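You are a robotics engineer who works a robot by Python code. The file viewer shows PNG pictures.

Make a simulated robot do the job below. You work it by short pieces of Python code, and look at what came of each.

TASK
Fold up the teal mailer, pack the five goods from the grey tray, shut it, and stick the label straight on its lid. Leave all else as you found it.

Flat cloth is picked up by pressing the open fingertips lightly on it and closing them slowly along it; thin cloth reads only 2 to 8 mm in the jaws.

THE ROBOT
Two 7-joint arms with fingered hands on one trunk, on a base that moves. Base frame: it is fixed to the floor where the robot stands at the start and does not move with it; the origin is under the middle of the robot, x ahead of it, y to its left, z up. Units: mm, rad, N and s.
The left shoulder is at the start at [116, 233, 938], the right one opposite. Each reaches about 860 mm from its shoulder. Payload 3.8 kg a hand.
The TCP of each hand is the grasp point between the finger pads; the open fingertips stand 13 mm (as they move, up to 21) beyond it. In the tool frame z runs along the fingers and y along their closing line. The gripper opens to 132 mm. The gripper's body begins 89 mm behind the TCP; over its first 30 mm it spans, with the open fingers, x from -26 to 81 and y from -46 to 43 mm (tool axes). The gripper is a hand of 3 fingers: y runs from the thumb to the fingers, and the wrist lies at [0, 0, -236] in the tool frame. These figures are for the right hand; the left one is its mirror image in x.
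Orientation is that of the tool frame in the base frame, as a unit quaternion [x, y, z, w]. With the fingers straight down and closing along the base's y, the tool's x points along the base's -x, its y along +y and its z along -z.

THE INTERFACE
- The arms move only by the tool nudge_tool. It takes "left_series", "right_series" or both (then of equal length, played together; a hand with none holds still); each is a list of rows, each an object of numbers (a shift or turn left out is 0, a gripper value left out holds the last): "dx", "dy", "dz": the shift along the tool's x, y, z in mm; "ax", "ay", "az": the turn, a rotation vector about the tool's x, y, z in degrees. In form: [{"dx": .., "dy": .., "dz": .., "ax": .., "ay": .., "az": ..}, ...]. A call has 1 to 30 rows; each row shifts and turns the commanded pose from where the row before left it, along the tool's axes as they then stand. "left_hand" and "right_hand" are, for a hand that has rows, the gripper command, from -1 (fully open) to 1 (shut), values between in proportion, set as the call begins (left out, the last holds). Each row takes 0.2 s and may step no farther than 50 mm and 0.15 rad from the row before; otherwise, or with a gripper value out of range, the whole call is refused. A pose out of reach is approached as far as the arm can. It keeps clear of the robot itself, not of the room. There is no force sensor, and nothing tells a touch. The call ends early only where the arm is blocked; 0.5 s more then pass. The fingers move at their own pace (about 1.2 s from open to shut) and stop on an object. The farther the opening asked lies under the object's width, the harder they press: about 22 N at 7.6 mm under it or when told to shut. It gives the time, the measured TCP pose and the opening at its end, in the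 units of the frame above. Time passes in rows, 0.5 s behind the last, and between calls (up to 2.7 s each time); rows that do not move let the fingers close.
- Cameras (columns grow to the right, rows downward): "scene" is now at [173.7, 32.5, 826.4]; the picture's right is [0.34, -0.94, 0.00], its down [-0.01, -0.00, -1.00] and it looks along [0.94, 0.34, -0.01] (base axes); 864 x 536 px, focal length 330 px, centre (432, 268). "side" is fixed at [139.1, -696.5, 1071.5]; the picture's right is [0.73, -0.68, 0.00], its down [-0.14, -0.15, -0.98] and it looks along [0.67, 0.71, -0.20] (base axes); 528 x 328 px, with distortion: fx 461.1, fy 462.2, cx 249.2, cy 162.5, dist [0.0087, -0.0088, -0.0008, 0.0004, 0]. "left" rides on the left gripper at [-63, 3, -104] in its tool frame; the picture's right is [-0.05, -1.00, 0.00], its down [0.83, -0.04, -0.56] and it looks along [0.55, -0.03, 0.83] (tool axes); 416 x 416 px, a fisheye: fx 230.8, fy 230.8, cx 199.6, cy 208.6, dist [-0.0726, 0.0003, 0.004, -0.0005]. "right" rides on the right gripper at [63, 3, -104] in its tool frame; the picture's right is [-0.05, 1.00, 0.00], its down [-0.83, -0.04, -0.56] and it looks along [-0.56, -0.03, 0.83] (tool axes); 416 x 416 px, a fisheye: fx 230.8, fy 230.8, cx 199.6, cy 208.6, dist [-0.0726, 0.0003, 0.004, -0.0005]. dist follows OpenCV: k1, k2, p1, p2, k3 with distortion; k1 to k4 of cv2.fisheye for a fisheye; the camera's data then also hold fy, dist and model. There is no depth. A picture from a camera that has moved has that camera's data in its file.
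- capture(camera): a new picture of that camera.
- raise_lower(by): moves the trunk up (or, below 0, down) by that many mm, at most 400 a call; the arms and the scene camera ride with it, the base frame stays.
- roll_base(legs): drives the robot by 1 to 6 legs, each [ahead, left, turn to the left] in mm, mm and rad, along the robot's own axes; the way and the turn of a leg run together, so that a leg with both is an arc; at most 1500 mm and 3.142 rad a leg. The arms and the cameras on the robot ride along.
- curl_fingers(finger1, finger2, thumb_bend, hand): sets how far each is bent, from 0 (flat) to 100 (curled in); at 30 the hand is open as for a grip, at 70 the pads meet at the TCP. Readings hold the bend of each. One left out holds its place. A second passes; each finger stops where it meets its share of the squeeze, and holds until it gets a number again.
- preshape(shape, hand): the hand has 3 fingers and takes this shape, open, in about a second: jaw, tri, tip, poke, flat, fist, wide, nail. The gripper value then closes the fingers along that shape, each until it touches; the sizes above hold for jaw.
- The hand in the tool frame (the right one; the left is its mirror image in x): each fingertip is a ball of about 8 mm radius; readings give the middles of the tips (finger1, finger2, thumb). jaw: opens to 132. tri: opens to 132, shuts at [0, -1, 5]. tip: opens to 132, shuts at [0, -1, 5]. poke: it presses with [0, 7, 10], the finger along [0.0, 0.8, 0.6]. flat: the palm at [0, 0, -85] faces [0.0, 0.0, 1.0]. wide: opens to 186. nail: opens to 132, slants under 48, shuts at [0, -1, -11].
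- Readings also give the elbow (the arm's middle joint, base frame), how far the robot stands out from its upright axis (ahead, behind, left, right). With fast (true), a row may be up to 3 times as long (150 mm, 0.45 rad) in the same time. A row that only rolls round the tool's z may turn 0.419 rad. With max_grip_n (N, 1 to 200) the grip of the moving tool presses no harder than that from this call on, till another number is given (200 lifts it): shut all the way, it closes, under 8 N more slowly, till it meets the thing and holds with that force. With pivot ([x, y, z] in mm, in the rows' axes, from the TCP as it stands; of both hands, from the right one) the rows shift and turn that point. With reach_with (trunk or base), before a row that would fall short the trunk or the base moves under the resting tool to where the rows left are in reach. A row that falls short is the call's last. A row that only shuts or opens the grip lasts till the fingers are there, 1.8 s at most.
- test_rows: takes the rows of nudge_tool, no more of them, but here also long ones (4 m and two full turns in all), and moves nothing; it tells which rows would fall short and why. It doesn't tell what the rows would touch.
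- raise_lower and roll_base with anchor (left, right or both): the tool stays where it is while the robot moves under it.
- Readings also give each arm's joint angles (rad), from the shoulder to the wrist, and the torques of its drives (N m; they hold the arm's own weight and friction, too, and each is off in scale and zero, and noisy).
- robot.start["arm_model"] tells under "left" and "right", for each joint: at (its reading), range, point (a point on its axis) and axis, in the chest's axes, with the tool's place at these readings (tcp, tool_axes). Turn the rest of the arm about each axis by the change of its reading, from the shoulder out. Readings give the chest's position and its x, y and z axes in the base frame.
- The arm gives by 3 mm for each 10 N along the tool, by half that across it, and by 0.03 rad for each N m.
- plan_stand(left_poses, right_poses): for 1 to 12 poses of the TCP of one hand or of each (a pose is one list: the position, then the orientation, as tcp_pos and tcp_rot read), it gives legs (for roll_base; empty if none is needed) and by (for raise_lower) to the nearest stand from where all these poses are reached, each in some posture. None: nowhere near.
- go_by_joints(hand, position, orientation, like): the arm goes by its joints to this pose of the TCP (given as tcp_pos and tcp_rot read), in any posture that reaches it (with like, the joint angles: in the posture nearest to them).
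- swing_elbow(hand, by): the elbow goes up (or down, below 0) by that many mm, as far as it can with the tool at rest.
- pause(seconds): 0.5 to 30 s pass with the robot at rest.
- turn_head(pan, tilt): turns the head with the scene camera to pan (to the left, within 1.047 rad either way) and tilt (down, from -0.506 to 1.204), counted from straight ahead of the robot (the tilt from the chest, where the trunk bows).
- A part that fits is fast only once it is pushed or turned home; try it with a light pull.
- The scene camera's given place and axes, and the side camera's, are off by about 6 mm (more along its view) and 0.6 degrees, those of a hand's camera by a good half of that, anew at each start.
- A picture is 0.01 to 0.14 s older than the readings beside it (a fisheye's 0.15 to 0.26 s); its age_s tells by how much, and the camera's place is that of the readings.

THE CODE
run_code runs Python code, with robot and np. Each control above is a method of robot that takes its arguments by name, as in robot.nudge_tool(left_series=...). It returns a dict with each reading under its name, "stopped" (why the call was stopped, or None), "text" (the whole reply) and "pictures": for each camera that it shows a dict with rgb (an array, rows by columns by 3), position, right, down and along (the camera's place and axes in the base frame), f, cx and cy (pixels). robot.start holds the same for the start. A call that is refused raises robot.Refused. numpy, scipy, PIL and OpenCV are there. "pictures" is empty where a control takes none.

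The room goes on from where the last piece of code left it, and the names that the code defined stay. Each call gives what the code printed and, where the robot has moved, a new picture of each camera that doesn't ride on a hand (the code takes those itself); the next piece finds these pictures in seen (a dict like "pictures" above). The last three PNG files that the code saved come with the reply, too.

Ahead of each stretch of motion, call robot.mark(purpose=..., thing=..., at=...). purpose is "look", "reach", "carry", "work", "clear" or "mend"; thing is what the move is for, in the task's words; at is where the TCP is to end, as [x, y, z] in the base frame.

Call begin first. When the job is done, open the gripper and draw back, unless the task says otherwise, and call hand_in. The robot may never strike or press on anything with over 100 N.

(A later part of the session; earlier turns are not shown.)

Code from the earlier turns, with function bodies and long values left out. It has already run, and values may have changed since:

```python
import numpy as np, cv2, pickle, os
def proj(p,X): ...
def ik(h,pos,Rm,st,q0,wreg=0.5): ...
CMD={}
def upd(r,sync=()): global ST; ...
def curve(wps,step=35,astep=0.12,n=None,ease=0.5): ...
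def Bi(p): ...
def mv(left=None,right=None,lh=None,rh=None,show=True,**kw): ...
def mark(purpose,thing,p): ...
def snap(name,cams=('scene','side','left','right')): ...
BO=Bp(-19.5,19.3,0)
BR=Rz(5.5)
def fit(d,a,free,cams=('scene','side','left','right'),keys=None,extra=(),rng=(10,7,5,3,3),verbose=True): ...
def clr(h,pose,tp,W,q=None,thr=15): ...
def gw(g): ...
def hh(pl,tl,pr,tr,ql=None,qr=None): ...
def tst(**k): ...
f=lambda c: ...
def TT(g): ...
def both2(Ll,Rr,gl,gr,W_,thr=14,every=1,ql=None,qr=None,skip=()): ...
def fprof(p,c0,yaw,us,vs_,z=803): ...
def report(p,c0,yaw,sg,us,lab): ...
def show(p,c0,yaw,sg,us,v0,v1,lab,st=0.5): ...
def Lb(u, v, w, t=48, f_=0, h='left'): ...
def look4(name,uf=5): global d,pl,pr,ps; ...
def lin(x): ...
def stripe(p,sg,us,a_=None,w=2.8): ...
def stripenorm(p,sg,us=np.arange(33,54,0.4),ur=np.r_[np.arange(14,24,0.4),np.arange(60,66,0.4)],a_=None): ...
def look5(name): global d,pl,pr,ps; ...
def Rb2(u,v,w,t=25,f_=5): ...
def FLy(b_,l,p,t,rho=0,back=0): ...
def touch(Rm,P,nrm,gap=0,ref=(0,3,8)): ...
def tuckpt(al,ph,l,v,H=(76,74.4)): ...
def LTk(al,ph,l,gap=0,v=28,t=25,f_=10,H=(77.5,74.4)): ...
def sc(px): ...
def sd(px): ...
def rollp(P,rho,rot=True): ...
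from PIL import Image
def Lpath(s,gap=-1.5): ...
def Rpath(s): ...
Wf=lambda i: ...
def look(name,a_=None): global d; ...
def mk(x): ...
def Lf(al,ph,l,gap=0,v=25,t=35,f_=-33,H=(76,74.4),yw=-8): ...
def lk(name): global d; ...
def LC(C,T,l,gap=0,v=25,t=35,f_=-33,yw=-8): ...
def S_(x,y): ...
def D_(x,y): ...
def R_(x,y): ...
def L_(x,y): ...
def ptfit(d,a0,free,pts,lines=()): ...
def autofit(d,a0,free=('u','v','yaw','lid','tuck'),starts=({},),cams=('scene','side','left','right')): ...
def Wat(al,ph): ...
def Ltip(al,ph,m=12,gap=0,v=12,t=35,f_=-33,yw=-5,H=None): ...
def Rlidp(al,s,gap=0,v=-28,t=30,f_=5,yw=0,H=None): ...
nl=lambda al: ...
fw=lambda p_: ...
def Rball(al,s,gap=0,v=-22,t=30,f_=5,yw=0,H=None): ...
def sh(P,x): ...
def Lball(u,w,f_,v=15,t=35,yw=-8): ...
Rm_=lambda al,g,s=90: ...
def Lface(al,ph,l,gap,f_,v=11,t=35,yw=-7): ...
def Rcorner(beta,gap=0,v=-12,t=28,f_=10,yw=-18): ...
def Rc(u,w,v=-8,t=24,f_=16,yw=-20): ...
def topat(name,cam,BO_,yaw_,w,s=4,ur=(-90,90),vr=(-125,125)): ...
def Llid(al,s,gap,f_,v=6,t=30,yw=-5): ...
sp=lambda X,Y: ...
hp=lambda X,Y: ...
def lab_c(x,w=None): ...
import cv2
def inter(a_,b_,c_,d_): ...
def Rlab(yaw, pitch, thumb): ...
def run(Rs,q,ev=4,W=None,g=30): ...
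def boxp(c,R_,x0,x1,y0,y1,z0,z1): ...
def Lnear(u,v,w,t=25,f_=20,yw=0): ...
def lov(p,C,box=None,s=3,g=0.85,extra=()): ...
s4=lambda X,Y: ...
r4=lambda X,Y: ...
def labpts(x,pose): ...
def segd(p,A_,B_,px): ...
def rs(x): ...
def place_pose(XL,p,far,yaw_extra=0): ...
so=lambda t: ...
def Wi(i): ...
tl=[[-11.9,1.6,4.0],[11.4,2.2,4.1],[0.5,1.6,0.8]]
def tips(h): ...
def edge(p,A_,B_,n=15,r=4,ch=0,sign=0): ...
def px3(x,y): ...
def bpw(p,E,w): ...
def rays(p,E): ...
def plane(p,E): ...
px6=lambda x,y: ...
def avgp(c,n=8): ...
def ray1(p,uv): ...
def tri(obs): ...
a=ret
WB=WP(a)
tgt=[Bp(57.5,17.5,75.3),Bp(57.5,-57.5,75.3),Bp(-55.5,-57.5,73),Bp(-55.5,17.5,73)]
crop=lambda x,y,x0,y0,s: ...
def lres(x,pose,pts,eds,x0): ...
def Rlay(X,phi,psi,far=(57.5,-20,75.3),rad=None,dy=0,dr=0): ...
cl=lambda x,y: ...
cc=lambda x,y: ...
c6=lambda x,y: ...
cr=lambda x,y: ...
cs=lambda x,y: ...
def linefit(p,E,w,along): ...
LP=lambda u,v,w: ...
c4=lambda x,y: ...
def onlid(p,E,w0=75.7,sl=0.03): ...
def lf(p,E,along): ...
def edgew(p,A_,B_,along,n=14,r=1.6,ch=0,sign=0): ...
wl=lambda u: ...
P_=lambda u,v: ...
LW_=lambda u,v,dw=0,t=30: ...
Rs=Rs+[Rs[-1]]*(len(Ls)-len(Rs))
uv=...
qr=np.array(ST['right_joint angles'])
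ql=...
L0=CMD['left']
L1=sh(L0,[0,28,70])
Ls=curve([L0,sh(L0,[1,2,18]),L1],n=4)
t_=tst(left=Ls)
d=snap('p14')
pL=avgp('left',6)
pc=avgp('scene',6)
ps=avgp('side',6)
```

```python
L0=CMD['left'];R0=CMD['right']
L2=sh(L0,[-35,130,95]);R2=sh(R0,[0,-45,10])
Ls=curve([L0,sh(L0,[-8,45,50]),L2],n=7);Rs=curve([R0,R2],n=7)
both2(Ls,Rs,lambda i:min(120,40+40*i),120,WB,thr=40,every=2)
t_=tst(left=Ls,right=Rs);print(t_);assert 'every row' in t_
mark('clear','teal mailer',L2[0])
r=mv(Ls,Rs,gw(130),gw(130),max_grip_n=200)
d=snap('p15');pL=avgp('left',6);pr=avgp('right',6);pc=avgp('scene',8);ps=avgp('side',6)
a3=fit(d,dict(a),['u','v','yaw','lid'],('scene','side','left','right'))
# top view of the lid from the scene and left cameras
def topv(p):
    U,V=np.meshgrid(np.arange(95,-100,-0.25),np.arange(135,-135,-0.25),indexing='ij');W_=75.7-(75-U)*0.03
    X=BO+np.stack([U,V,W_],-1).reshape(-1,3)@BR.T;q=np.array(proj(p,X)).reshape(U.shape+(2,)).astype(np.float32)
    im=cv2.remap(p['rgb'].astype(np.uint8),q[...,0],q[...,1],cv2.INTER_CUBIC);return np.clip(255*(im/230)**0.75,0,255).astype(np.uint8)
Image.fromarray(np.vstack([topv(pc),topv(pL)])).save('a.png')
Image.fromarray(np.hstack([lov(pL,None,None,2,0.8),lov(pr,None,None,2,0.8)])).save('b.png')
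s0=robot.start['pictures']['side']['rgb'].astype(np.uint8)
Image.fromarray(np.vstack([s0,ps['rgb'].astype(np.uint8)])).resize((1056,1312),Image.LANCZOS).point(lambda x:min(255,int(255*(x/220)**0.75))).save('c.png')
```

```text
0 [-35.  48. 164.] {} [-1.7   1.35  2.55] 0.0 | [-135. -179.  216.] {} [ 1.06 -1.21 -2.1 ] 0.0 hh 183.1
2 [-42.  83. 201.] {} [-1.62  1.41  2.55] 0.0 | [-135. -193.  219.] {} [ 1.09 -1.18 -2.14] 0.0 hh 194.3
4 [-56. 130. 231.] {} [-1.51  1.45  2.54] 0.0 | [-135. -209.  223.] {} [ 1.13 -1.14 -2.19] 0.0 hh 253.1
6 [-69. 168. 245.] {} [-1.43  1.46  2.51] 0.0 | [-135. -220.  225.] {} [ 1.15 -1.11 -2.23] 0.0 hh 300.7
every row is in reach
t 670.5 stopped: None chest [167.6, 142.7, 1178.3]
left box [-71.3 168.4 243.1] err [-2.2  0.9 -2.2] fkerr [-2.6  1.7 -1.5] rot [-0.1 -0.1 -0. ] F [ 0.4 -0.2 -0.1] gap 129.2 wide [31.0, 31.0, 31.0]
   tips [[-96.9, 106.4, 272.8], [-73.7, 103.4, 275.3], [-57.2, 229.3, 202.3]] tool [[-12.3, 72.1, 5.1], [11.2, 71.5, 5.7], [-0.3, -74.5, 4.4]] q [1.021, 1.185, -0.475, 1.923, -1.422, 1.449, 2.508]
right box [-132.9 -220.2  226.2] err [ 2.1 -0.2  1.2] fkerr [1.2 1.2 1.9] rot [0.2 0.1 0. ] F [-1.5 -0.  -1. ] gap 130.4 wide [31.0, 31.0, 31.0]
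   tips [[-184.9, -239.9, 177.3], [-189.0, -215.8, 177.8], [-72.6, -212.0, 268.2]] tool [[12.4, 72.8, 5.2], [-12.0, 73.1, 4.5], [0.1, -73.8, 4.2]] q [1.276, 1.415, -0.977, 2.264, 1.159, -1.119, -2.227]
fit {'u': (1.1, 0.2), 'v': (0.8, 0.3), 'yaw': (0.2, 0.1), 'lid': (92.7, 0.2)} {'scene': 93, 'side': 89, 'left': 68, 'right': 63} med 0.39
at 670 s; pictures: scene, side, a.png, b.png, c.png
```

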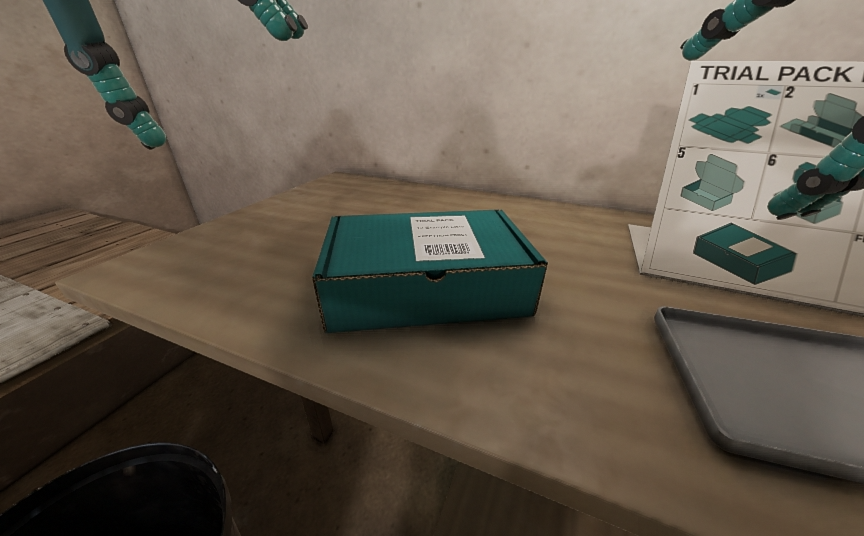

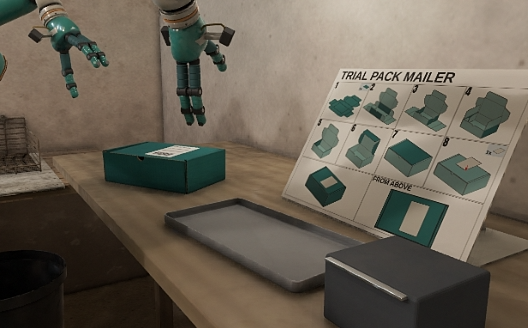

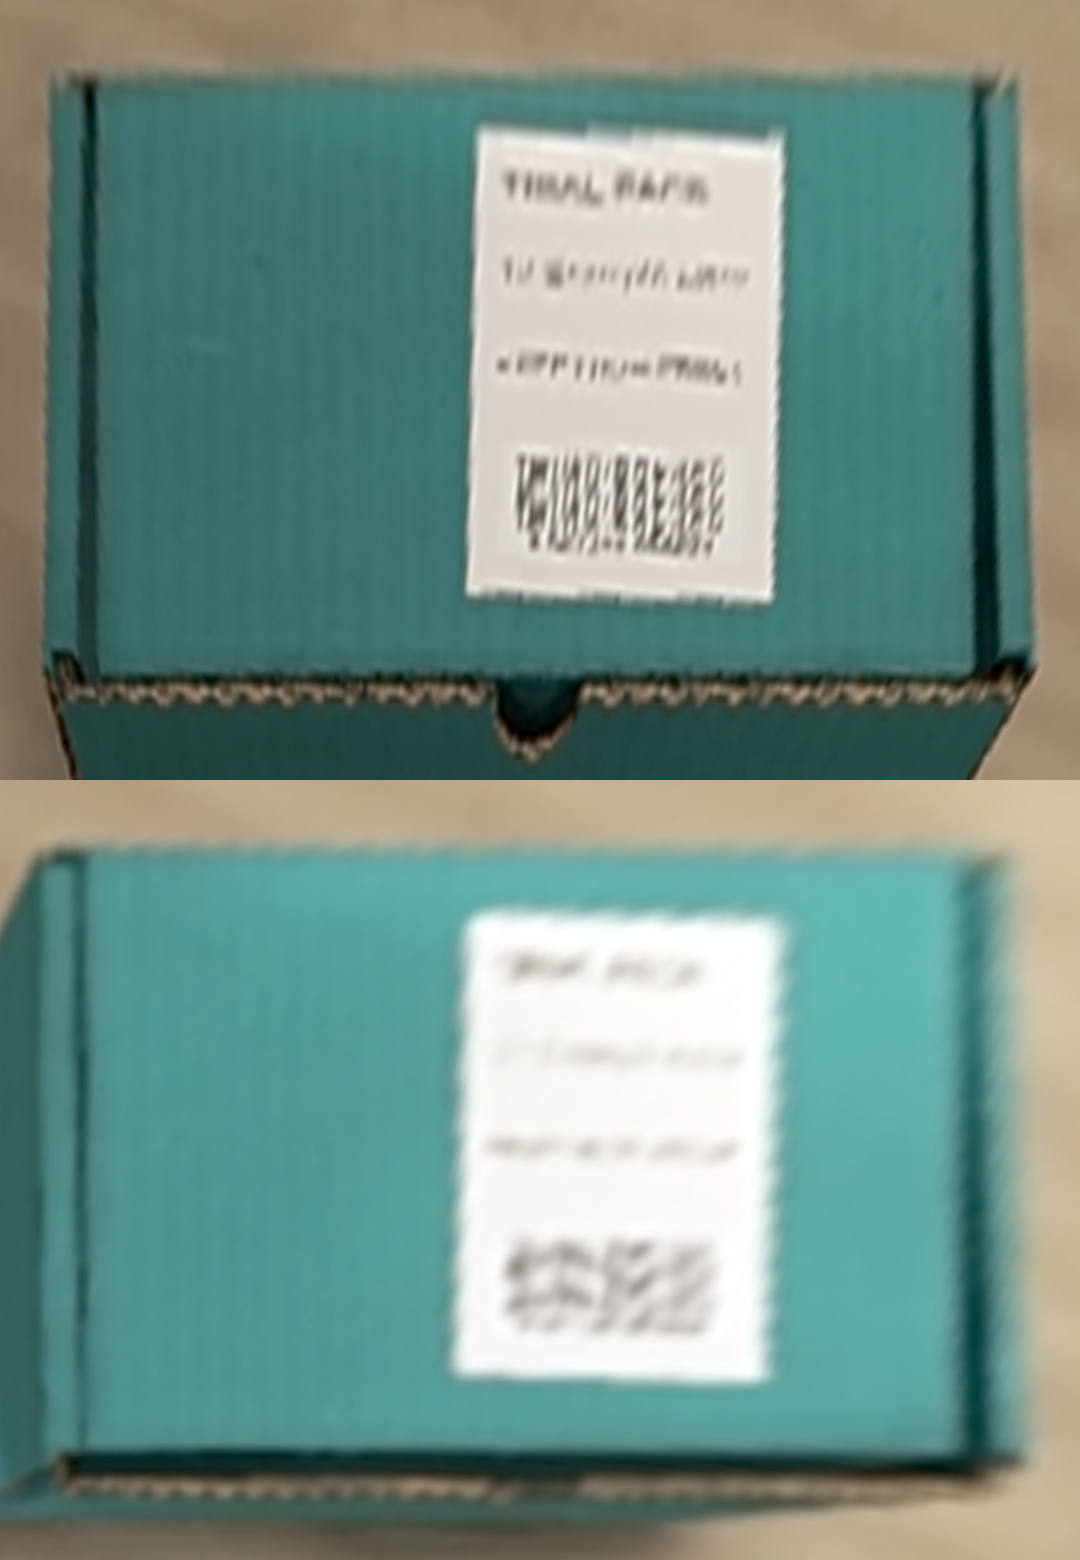

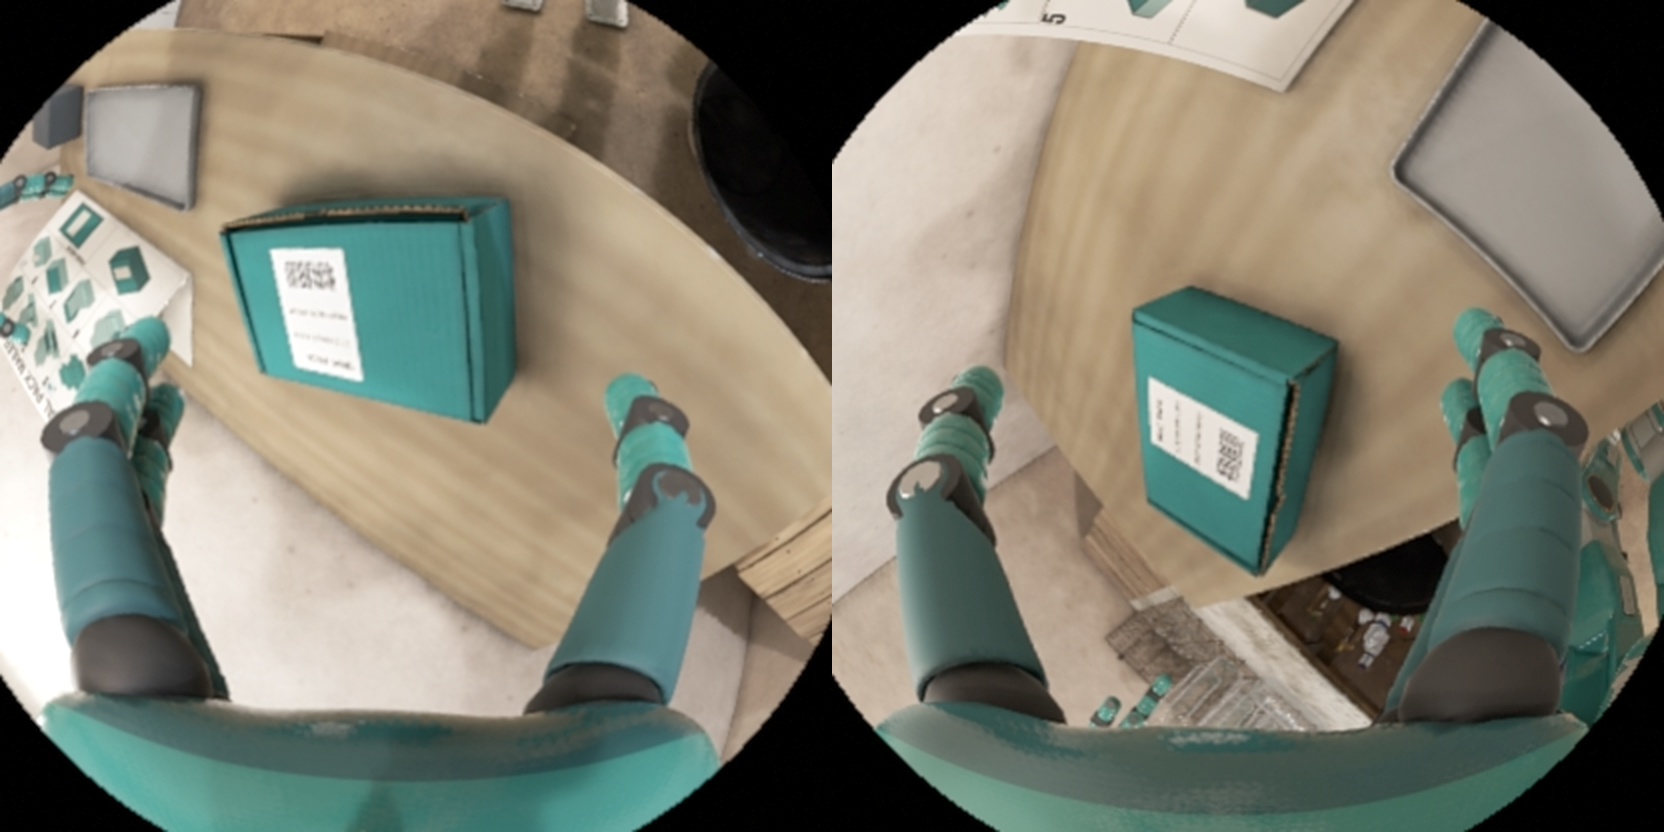

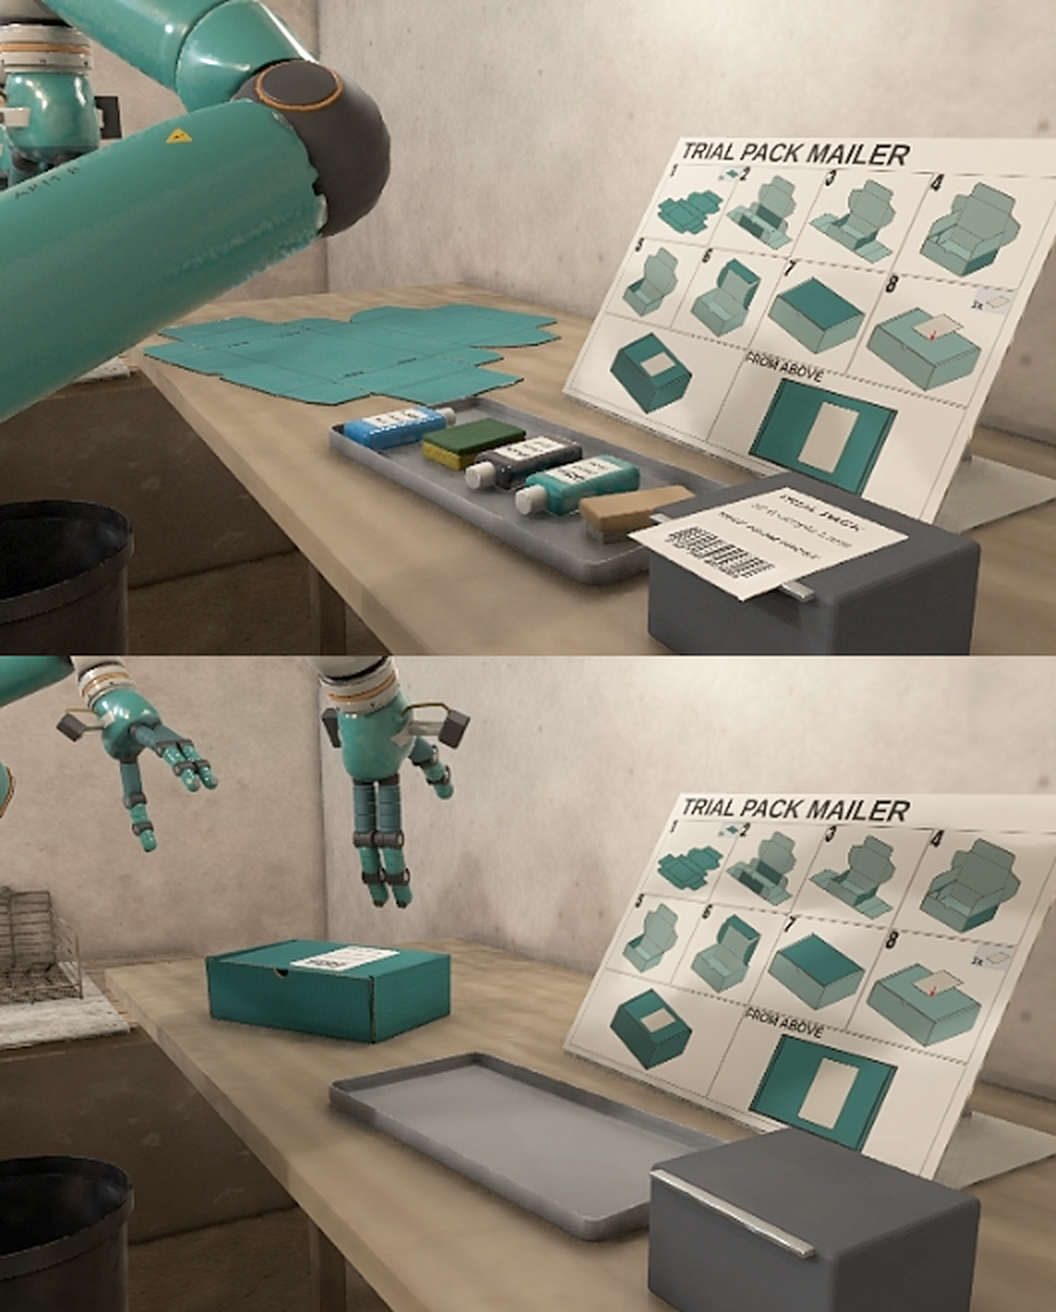

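Request:
hand_in()

```text
Handed in.
```

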